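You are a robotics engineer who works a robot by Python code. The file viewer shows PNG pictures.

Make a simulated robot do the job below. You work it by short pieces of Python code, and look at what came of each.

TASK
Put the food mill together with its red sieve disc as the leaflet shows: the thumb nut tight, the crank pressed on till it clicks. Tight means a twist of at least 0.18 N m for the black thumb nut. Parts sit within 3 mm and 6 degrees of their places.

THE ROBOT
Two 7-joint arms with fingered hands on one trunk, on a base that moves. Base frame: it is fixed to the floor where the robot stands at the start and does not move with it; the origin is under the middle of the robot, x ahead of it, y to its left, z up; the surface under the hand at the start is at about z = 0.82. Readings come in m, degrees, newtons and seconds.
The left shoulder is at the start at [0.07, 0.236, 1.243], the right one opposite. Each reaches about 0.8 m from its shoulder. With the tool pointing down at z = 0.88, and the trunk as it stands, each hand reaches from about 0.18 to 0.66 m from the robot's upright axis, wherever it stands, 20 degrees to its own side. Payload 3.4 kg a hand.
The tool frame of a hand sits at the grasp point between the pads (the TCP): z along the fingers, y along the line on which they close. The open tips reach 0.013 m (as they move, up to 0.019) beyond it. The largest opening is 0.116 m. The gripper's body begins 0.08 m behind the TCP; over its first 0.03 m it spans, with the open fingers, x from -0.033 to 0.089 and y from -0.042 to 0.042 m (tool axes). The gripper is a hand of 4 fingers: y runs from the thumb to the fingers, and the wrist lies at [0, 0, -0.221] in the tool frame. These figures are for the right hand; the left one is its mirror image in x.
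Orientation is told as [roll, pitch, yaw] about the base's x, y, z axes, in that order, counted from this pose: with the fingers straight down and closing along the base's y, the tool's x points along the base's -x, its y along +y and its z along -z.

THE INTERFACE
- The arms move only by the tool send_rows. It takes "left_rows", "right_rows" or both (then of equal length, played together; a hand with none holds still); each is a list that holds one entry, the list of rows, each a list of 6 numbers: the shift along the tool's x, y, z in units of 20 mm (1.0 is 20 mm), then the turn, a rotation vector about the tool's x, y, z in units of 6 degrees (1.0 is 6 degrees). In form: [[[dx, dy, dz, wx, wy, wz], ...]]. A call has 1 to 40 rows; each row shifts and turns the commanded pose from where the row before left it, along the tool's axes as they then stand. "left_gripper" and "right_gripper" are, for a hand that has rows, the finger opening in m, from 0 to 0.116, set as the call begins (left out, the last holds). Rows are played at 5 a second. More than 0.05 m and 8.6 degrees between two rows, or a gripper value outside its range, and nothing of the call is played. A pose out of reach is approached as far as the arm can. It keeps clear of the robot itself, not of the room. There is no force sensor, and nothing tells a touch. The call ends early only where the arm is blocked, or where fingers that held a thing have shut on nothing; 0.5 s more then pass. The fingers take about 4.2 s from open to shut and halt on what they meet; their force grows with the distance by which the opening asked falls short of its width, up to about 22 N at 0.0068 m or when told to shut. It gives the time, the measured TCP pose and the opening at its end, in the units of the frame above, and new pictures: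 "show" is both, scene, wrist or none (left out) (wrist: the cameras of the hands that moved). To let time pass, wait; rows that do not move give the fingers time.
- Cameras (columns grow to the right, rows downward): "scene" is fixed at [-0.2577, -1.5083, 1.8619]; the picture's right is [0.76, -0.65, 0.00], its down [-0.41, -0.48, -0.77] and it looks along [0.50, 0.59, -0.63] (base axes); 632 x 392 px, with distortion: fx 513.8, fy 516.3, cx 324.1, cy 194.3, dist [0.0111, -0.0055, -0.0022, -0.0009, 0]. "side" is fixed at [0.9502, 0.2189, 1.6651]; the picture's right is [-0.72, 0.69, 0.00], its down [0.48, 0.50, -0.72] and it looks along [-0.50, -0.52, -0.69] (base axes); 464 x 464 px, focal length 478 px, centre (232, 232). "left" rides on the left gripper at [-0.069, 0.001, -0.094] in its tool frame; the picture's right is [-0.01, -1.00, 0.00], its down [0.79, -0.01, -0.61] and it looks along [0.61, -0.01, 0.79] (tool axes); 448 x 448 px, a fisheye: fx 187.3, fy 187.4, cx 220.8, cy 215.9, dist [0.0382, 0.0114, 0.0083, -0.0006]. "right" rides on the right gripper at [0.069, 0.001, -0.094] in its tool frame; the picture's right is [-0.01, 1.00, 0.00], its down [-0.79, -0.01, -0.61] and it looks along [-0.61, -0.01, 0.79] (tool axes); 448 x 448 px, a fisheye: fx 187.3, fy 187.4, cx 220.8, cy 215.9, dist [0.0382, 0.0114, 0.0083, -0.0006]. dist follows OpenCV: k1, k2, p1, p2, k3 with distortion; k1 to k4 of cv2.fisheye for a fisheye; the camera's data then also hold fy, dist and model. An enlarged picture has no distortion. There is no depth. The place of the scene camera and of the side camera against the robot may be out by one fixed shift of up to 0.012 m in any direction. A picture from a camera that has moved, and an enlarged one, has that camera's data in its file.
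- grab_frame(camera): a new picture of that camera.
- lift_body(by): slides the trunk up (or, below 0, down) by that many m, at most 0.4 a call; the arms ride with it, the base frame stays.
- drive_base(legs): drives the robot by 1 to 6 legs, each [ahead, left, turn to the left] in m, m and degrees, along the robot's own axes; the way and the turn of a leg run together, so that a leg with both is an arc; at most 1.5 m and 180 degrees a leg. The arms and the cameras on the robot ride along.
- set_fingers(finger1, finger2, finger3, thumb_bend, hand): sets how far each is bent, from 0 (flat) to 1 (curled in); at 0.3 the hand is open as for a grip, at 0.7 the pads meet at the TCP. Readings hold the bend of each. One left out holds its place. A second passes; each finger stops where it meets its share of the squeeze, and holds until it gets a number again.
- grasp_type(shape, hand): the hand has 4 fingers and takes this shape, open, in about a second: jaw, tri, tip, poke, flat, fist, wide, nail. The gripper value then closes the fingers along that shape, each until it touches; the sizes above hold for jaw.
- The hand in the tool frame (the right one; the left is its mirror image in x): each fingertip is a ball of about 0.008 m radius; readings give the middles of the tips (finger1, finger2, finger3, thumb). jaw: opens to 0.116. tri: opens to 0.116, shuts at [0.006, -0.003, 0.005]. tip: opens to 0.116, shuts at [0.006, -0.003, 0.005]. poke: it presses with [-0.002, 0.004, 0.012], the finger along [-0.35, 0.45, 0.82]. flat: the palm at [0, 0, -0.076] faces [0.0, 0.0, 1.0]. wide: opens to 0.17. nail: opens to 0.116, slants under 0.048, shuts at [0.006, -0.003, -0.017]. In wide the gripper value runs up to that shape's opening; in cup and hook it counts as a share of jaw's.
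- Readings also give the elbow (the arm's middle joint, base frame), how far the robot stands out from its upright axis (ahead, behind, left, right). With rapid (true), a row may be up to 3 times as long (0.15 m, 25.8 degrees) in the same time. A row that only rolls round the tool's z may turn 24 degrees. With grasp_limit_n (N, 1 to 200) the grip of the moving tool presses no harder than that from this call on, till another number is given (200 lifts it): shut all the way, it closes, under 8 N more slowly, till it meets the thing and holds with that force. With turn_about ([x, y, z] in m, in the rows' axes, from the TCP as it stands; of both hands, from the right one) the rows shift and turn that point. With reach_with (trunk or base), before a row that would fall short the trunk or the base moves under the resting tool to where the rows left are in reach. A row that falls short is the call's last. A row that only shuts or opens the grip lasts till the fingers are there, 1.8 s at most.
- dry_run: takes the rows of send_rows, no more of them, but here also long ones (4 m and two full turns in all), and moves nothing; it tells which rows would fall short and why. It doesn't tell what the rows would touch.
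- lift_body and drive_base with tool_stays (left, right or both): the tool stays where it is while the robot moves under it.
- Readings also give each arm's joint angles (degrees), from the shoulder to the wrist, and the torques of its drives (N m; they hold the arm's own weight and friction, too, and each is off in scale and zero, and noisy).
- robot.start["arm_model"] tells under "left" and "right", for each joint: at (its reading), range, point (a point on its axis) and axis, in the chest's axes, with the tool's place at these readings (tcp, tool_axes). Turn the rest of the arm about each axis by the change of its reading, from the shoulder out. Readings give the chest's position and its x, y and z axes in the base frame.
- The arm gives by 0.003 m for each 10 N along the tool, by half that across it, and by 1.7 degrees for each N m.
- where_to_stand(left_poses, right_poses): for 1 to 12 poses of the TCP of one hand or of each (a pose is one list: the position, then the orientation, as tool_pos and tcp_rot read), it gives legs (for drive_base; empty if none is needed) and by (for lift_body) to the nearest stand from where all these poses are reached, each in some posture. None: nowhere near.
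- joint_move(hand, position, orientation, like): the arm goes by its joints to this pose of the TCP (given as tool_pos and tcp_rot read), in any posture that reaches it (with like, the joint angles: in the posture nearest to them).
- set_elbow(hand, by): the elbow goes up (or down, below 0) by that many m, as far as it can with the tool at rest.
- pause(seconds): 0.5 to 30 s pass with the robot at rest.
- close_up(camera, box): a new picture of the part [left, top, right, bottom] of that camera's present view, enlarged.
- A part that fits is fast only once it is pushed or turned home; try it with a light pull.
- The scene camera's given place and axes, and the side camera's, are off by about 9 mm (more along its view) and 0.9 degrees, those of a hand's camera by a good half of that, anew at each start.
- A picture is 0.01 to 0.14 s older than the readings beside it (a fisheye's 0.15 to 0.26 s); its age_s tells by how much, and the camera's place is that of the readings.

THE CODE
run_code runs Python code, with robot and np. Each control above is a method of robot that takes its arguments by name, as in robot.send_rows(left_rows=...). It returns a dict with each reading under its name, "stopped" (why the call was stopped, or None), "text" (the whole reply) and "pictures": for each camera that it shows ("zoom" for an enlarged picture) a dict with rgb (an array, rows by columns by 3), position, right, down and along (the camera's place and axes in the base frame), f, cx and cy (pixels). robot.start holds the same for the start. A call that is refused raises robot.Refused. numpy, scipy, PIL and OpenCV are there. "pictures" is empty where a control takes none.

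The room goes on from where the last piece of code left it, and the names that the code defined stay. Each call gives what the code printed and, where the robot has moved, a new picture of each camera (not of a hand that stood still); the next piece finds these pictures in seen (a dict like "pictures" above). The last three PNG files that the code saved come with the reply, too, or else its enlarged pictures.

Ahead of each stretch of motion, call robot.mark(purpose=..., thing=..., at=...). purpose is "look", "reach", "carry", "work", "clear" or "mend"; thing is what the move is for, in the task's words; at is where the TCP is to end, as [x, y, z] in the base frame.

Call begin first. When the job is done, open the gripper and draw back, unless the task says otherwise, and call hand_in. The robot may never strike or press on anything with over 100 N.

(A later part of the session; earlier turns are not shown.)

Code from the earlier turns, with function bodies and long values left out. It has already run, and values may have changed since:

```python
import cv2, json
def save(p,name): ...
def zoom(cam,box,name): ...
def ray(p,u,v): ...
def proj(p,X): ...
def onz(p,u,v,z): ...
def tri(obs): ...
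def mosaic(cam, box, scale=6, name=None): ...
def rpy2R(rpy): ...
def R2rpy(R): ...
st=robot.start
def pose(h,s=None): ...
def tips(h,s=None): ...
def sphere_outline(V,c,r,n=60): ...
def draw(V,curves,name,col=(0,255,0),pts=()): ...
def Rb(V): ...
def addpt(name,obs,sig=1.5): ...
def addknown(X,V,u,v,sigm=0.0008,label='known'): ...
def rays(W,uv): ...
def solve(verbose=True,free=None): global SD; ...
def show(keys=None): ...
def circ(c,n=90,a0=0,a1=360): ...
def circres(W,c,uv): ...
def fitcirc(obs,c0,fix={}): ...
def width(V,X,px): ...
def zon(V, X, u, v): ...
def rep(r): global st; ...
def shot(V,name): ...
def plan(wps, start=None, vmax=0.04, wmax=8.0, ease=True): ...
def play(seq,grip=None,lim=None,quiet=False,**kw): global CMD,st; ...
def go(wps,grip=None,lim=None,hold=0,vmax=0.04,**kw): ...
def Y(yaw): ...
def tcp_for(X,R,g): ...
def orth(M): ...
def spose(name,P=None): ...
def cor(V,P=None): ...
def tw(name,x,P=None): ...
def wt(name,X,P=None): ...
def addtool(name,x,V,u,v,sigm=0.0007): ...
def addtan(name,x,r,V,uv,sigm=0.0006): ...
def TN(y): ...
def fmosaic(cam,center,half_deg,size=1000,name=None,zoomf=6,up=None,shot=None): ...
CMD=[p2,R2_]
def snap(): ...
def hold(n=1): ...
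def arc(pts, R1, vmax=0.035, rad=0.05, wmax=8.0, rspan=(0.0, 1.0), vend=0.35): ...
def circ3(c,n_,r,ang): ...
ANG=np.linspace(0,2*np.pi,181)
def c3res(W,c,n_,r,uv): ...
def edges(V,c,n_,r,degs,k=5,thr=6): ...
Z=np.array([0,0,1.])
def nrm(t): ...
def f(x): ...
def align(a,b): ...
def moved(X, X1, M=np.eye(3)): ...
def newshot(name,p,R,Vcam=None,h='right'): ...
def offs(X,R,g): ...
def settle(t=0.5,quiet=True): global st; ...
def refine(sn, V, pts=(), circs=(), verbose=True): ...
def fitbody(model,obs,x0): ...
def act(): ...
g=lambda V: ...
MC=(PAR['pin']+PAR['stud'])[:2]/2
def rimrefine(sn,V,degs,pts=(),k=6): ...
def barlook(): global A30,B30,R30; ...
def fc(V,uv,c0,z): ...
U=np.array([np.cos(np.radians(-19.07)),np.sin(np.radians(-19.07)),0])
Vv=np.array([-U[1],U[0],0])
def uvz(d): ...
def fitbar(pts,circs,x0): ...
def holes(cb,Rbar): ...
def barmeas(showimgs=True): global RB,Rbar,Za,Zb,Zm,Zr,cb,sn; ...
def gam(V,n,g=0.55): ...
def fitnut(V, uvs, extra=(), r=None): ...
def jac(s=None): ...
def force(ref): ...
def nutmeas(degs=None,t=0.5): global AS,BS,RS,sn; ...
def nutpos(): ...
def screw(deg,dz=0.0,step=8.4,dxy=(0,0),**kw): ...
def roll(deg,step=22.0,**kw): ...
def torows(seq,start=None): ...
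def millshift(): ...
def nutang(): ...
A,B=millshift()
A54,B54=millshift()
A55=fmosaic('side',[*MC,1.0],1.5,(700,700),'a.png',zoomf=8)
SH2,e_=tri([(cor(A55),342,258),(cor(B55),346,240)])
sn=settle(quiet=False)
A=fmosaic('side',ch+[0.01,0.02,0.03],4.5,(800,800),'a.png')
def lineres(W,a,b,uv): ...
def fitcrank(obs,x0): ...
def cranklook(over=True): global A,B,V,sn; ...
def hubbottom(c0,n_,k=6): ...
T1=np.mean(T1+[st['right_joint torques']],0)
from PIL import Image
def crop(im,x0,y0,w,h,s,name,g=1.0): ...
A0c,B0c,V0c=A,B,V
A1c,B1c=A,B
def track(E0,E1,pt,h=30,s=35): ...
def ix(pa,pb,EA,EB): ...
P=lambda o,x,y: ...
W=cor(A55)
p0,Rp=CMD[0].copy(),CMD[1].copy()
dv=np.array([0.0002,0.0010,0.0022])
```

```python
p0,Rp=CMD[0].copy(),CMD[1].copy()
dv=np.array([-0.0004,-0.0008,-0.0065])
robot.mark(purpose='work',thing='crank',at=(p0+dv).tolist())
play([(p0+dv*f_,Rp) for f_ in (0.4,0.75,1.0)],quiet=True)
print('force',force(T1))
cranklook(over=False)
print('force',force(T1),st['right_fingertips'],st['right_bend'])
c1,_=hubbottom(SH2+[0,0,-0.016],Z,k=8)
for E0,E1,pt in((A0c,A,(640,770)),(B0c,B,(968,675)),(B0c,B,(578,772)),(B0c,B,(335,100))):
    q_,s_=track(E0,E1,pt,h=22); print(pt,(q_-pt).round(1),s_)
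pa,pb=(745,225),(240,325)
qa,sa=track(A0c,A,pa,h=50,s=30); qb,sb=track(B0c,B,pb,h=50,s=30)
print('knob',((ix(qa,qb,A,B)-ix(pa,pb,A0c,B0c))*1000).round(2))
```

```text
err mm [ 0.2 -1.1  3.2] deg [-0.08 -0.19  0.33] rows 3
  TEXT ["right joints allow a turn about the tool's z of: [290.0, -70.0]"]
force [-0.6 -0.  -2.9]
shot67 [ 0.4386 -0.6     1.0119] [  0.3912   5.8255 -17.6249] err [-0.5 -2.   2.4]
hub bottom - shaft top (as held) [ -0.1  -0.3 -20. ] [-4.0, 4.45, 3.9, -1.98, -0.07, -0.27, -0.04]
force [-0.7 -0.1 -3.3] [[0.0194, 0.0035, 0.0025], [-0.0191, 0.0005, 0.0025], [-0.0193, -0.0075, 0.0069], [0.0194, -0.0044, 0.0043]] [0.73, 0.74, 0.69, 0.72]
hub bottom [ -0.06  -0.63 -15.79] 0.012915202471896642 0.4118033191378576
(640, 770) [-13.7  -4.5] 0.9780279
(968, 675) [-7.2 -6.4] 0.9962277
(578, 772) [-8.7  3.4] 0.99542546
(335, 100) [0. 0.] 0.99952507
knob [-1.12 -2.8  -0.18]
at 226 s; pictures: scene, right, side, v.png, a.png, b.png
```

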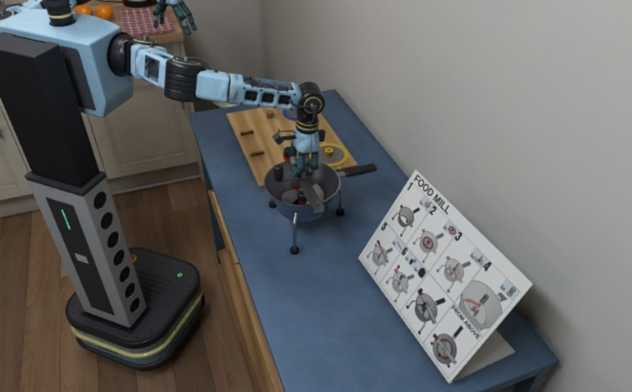

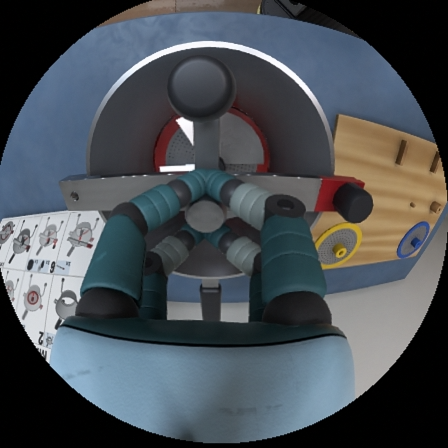

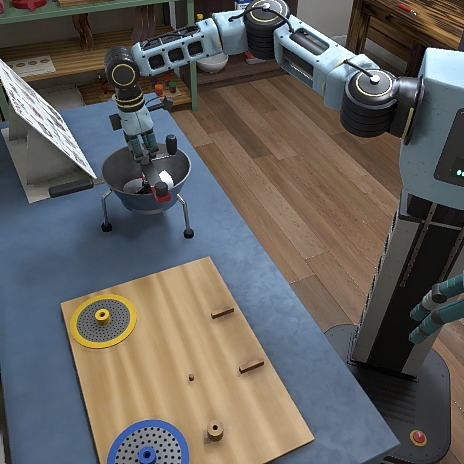

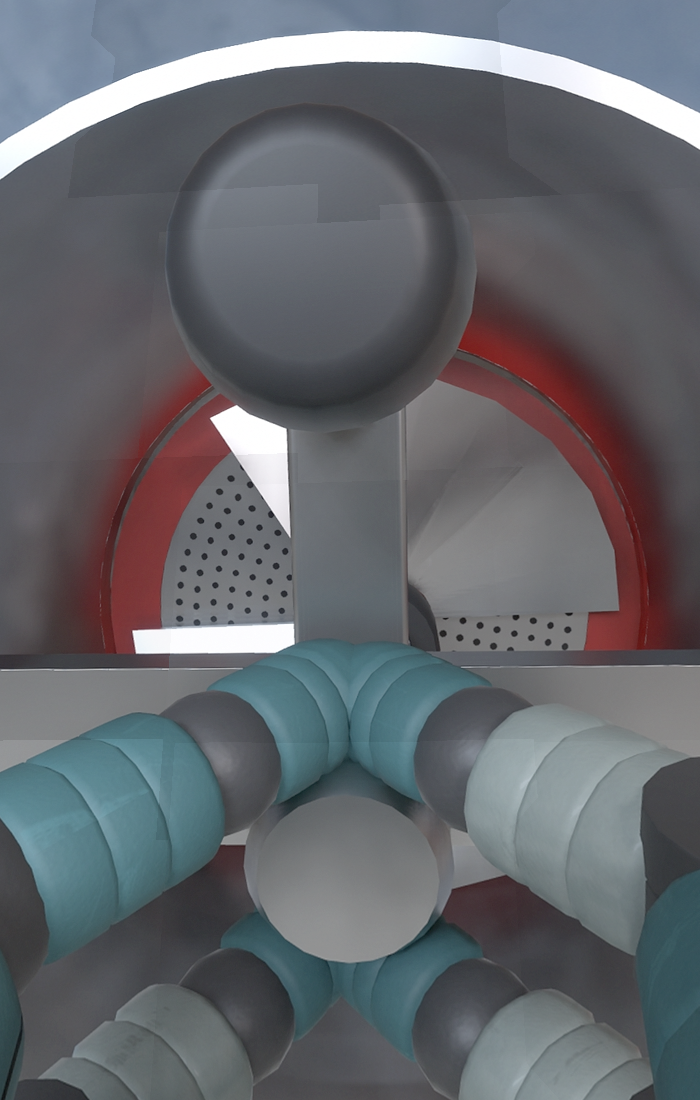

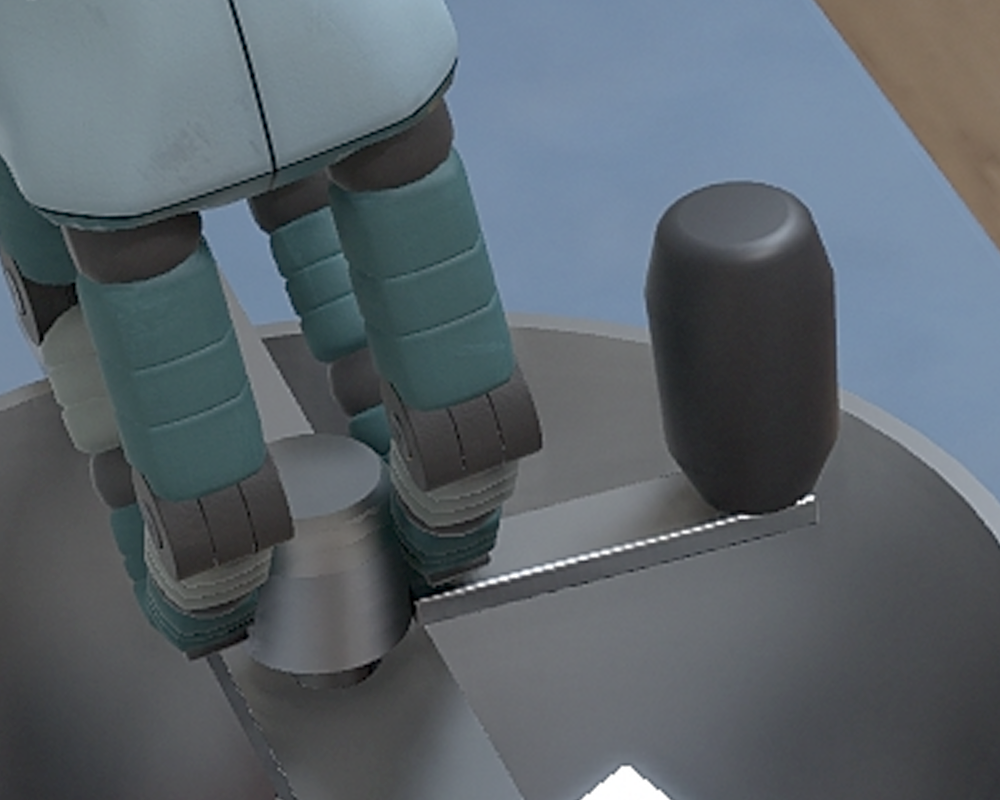

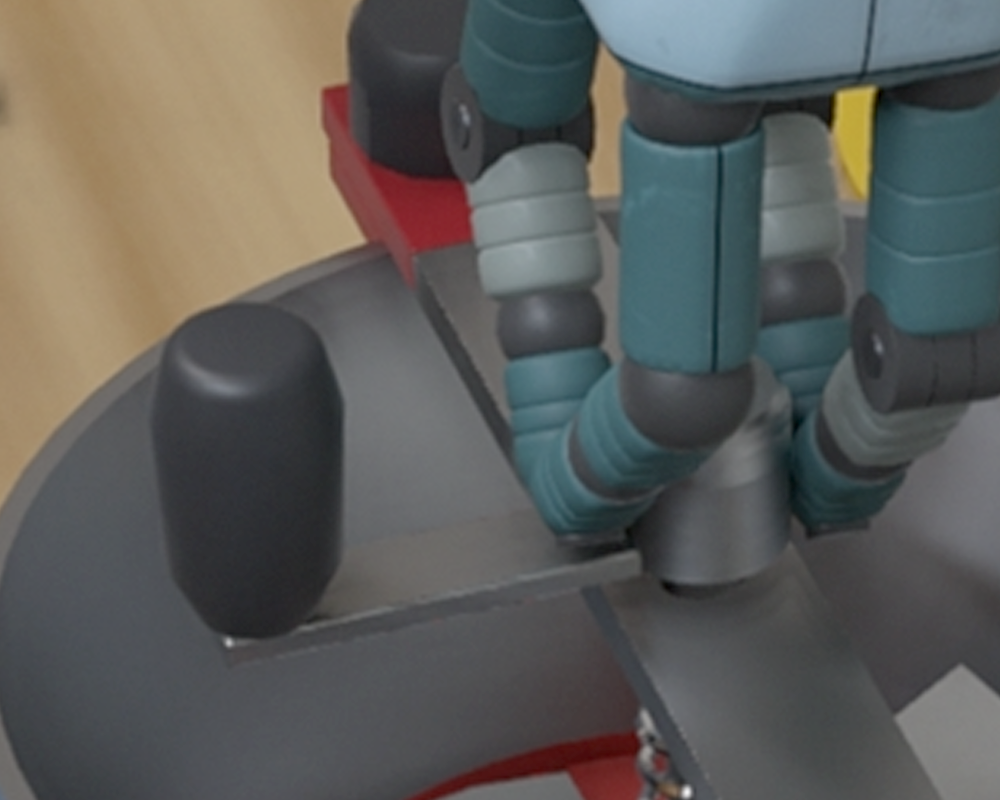

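```python
p0,Rp=CMD[0].copy(),CMD[1].copy()
end=np.array([0.425,-0.545,1.17])
robot.mark(purpose='clear',thing='crank',at=end.tolist())
play([(p0+[0,0,z_],Rp) for z_ in (0.0004,0.0009,0.0015,0.0024,0.004)],grip=0.036,quiet=True)
print('force',force(T1),st['right_opening'],st['right_fingertips'])
tp=np.array(st['right_fingertips'])
if np.abs(tp[:,1]).min()>0.016:
    seq=arc([p0+[0,0,0.085],end],Rp,vmax=0.025,rad=0.04)
    play(seq,grip=0.09,quiet=True)
    cranklook(over=False)
    c1,_=hubbottom(SH2+[0,0,-0.016],Z,k=8)
    print(st['right_opening'])
```

```text
err mm [-0.5 -2.5  1.2] deg [0.01 0.09 0.43] rows 5
  TEXT ["right joints allow a turn about the tool's z of: [290.0, -70.0]"]
force [ 0.  -0.1  0.1] 0.0363 [[0.0195, 0.0257, 0.0047], [-0.0188, 0.0257, 0.005], [-0.0188, -0.0261, 0.0045], [0.0196, -0.026, 0.0051]]
  err mm [-0.7 -2.4  1.3] deg [-0.02 -0.    0.33] rows 12
  TEXT ["right joints allow a turn about the tool's z of: [270.0, -80.0]"]
shot68 [ 0.4242 -0.5467  1.1721] [  0.388    6.0243 -17.6291] err [-0.8 -1.7  2.1]
hub bottom - shaft top (as held) [-14.7  53.  140.2] [-4.12, 5.32, 5.03, -2.27, 0.04, -0.12, -0.07]
hub bottom [ -0.51  -0.21 -15.66] 0.0130961056878891 0.4004037768670448
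0.0905
at 232 s; pictures: scene, right, side, v.png, a.png, b.png
```

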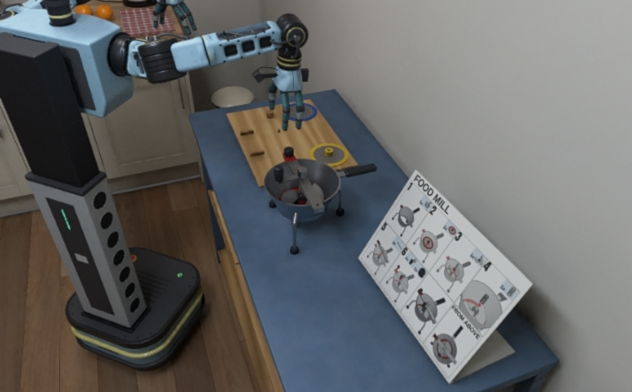

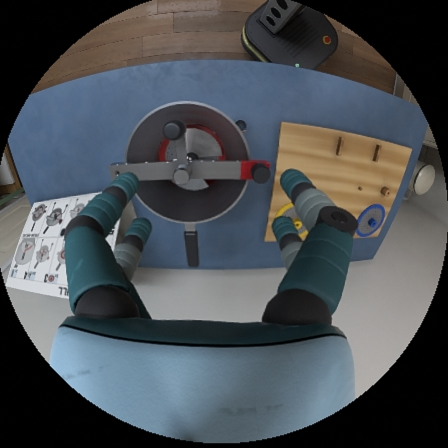

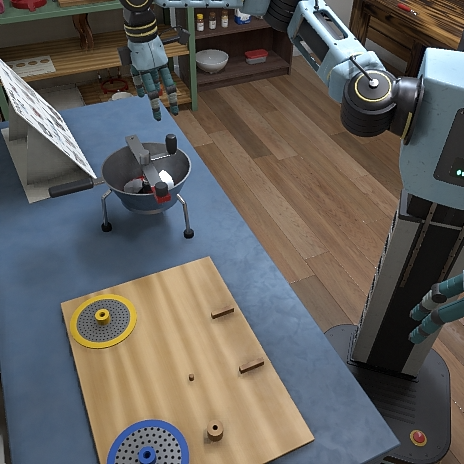

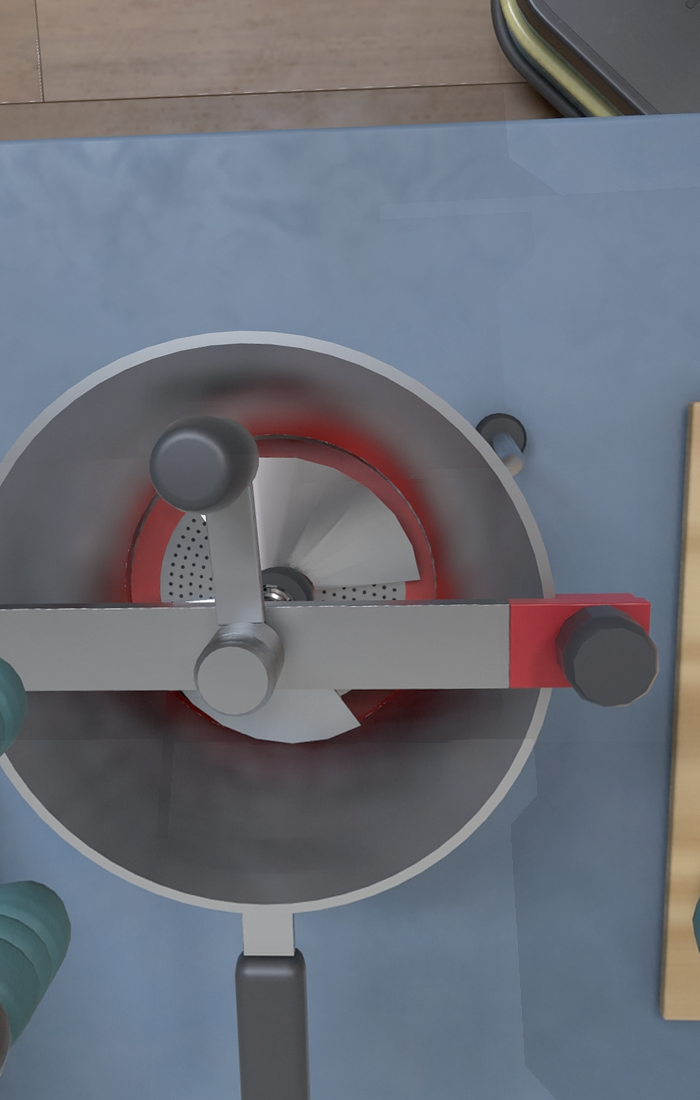

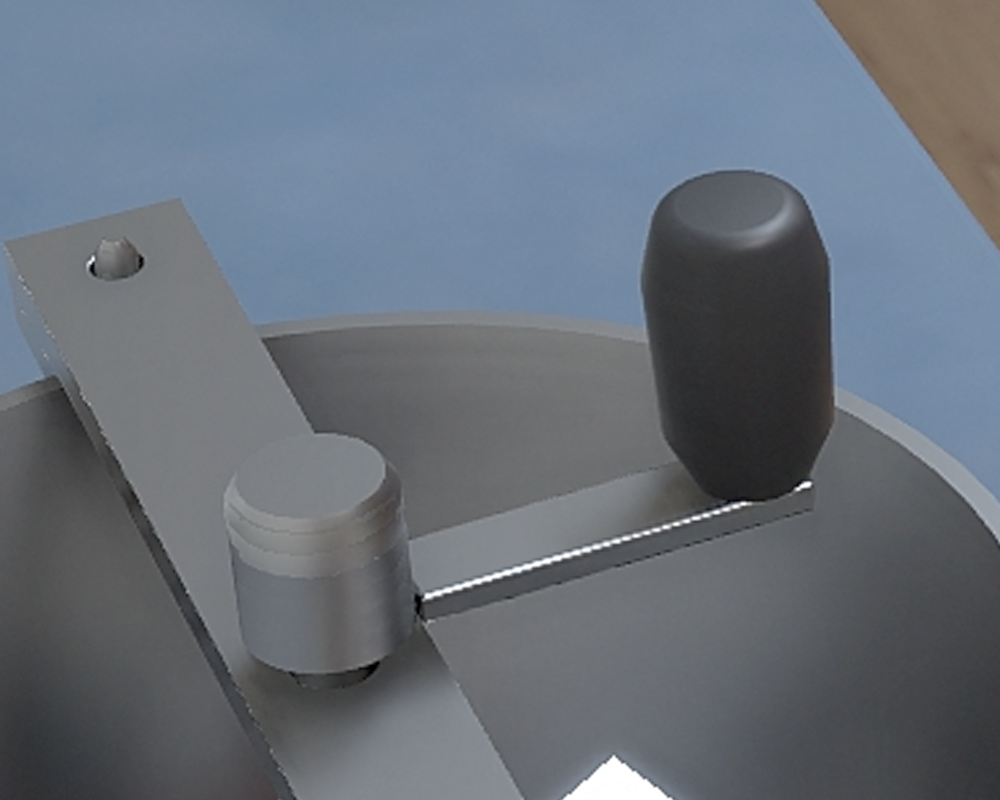

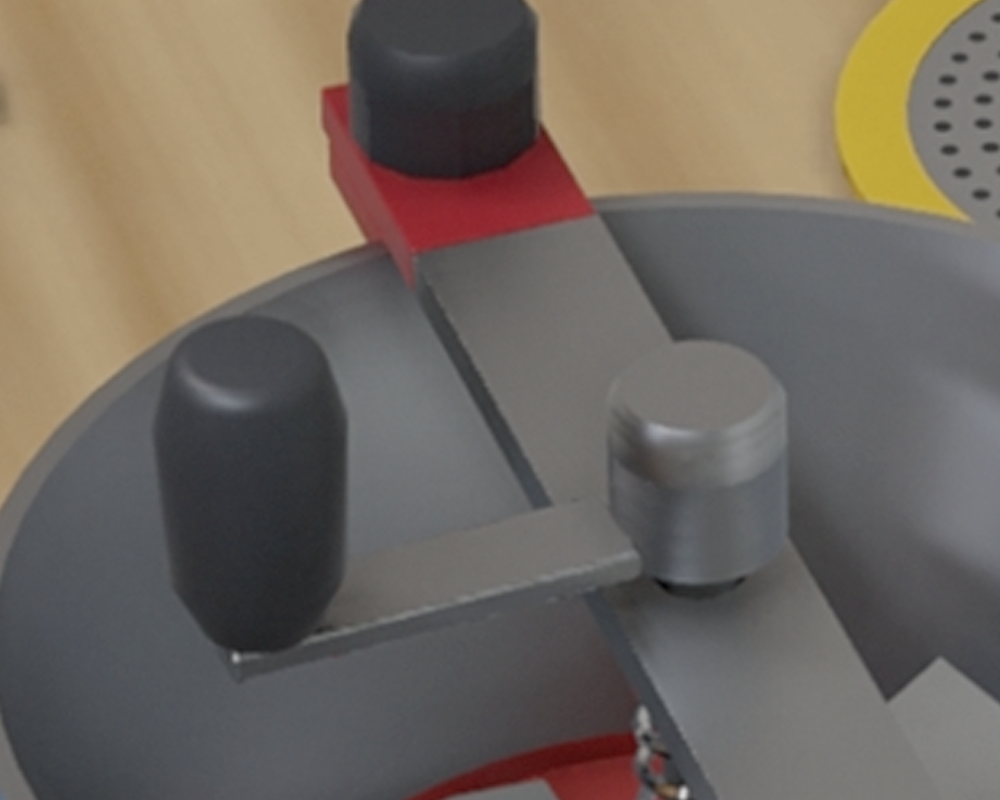

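```python
pa,pb=(745,225),(240,325)
qa,sa=track(A0c,A,pa,h=50,s=38); qb,sb=track(B0c,B,pb,h=50,s=38)
print('knob moved',((ix(qa,qb,A,B)-ix(pa,pb,A0c,B0c))*1000).round(2))
VF=fmosaic('right',[*MC,0.99],36,(1300,1000),shot=sn,zoomf=4)
Wf=cor(VF)
def topview(z,half=0.1,s=5000,ca=0.0):
    n=int(2*half*s); a,b=np.meshgrid((np.arange(n)-n/2)/s,(np.arange(n)-n/2)/s)
    X=np.array([*MC,z])+a.ravel()[:,None]*Vv+b.ravel()[:,None]*U
    m=proj(Wf,X).reshape(n,n,2).astype(np.float32)
    return cv2.remap(VF['rgb'],m[...,0],m[...,1],cv2.INTER_CUBIC)
Image.fromarray(topview(1.003)).save('v.png')
Am,Bm=millshift()
Image.fromarray(np.hstack([Am['rgb'],Bm['rgb']])).save('a.png')
s0=robot.start['pictures']; 
cur={c_:list(robot.grab_frame(camera=c_)['pictures'].values())[0]['rgb'] for c_ in('scene','side')}
top=np.hstack([s0['scene']['rgb'],cur['scene']]); bot_=np.hstack([s0['side']['rgb'],cur['side']])
bot_=np.pad(bot_,((0,0),(0,top.shape[1]-bot_.shape[1]),(0,0)))
Image.fromarray(np.vstack([top,bot_])).save('b.png')
print(U,Vv)
```

```text
knob moved [-2.87 -4.9   0.17]
mill shift px [array([4. , 0.9]), array([0.9, 3.6]), array([-3.7, -2.1]), array([-1.3, -1.8])]
[ 0.9451 -0.3267  0.    ] [0.3267 0.9451 0.    ]
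at 232 s; pictures: v.png, a.png, b.png
```

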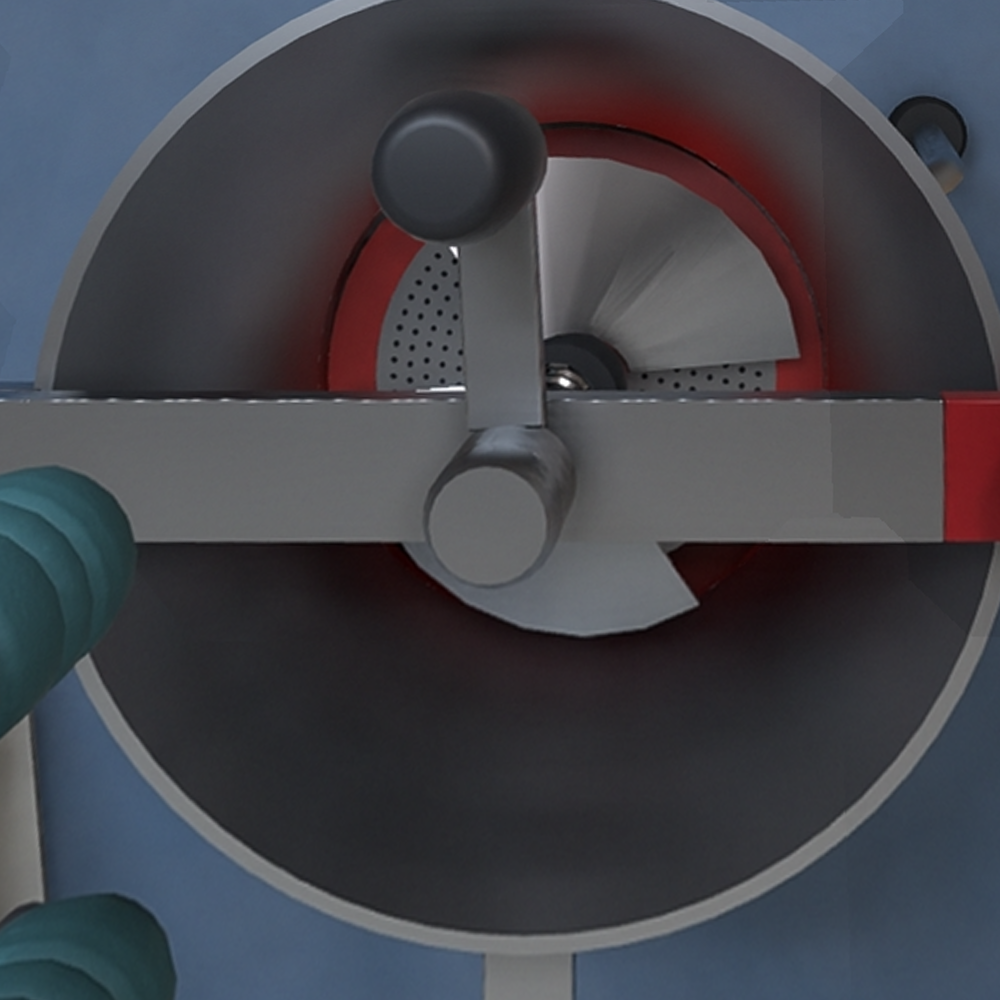

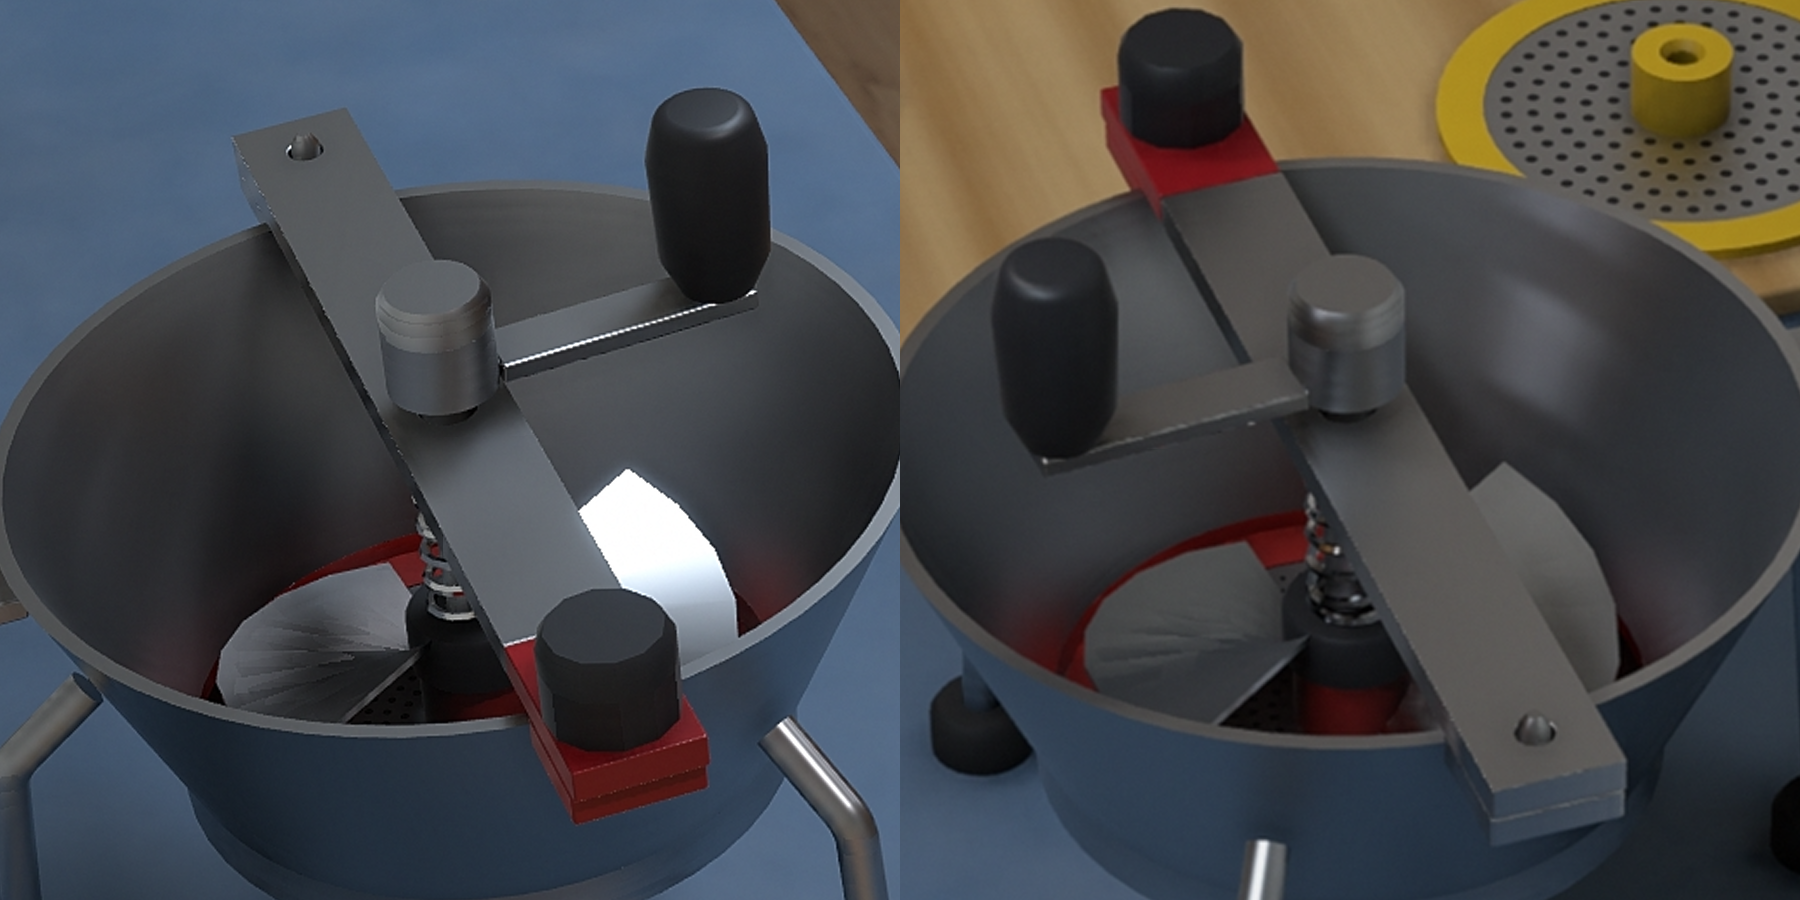

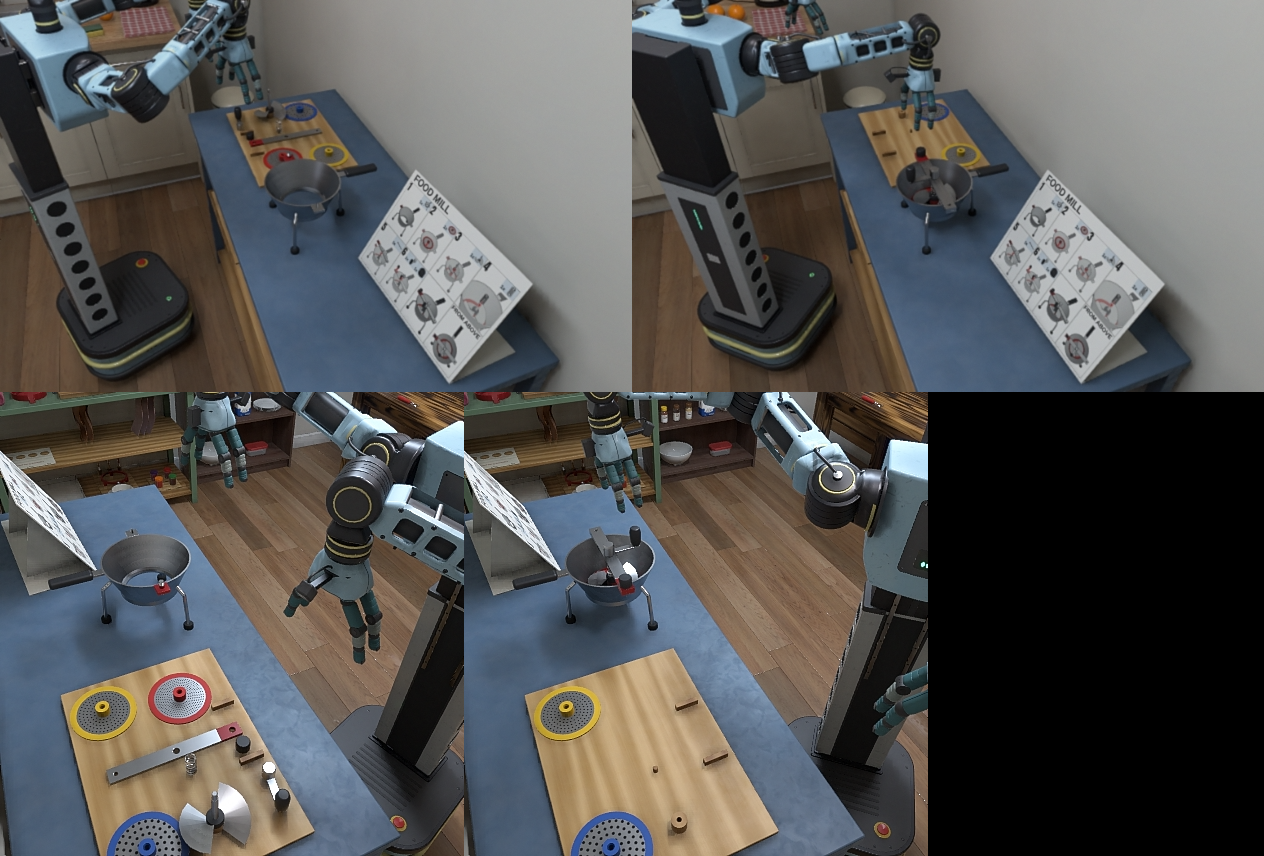

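Request:
hand_in()

```text
Handed in.
```

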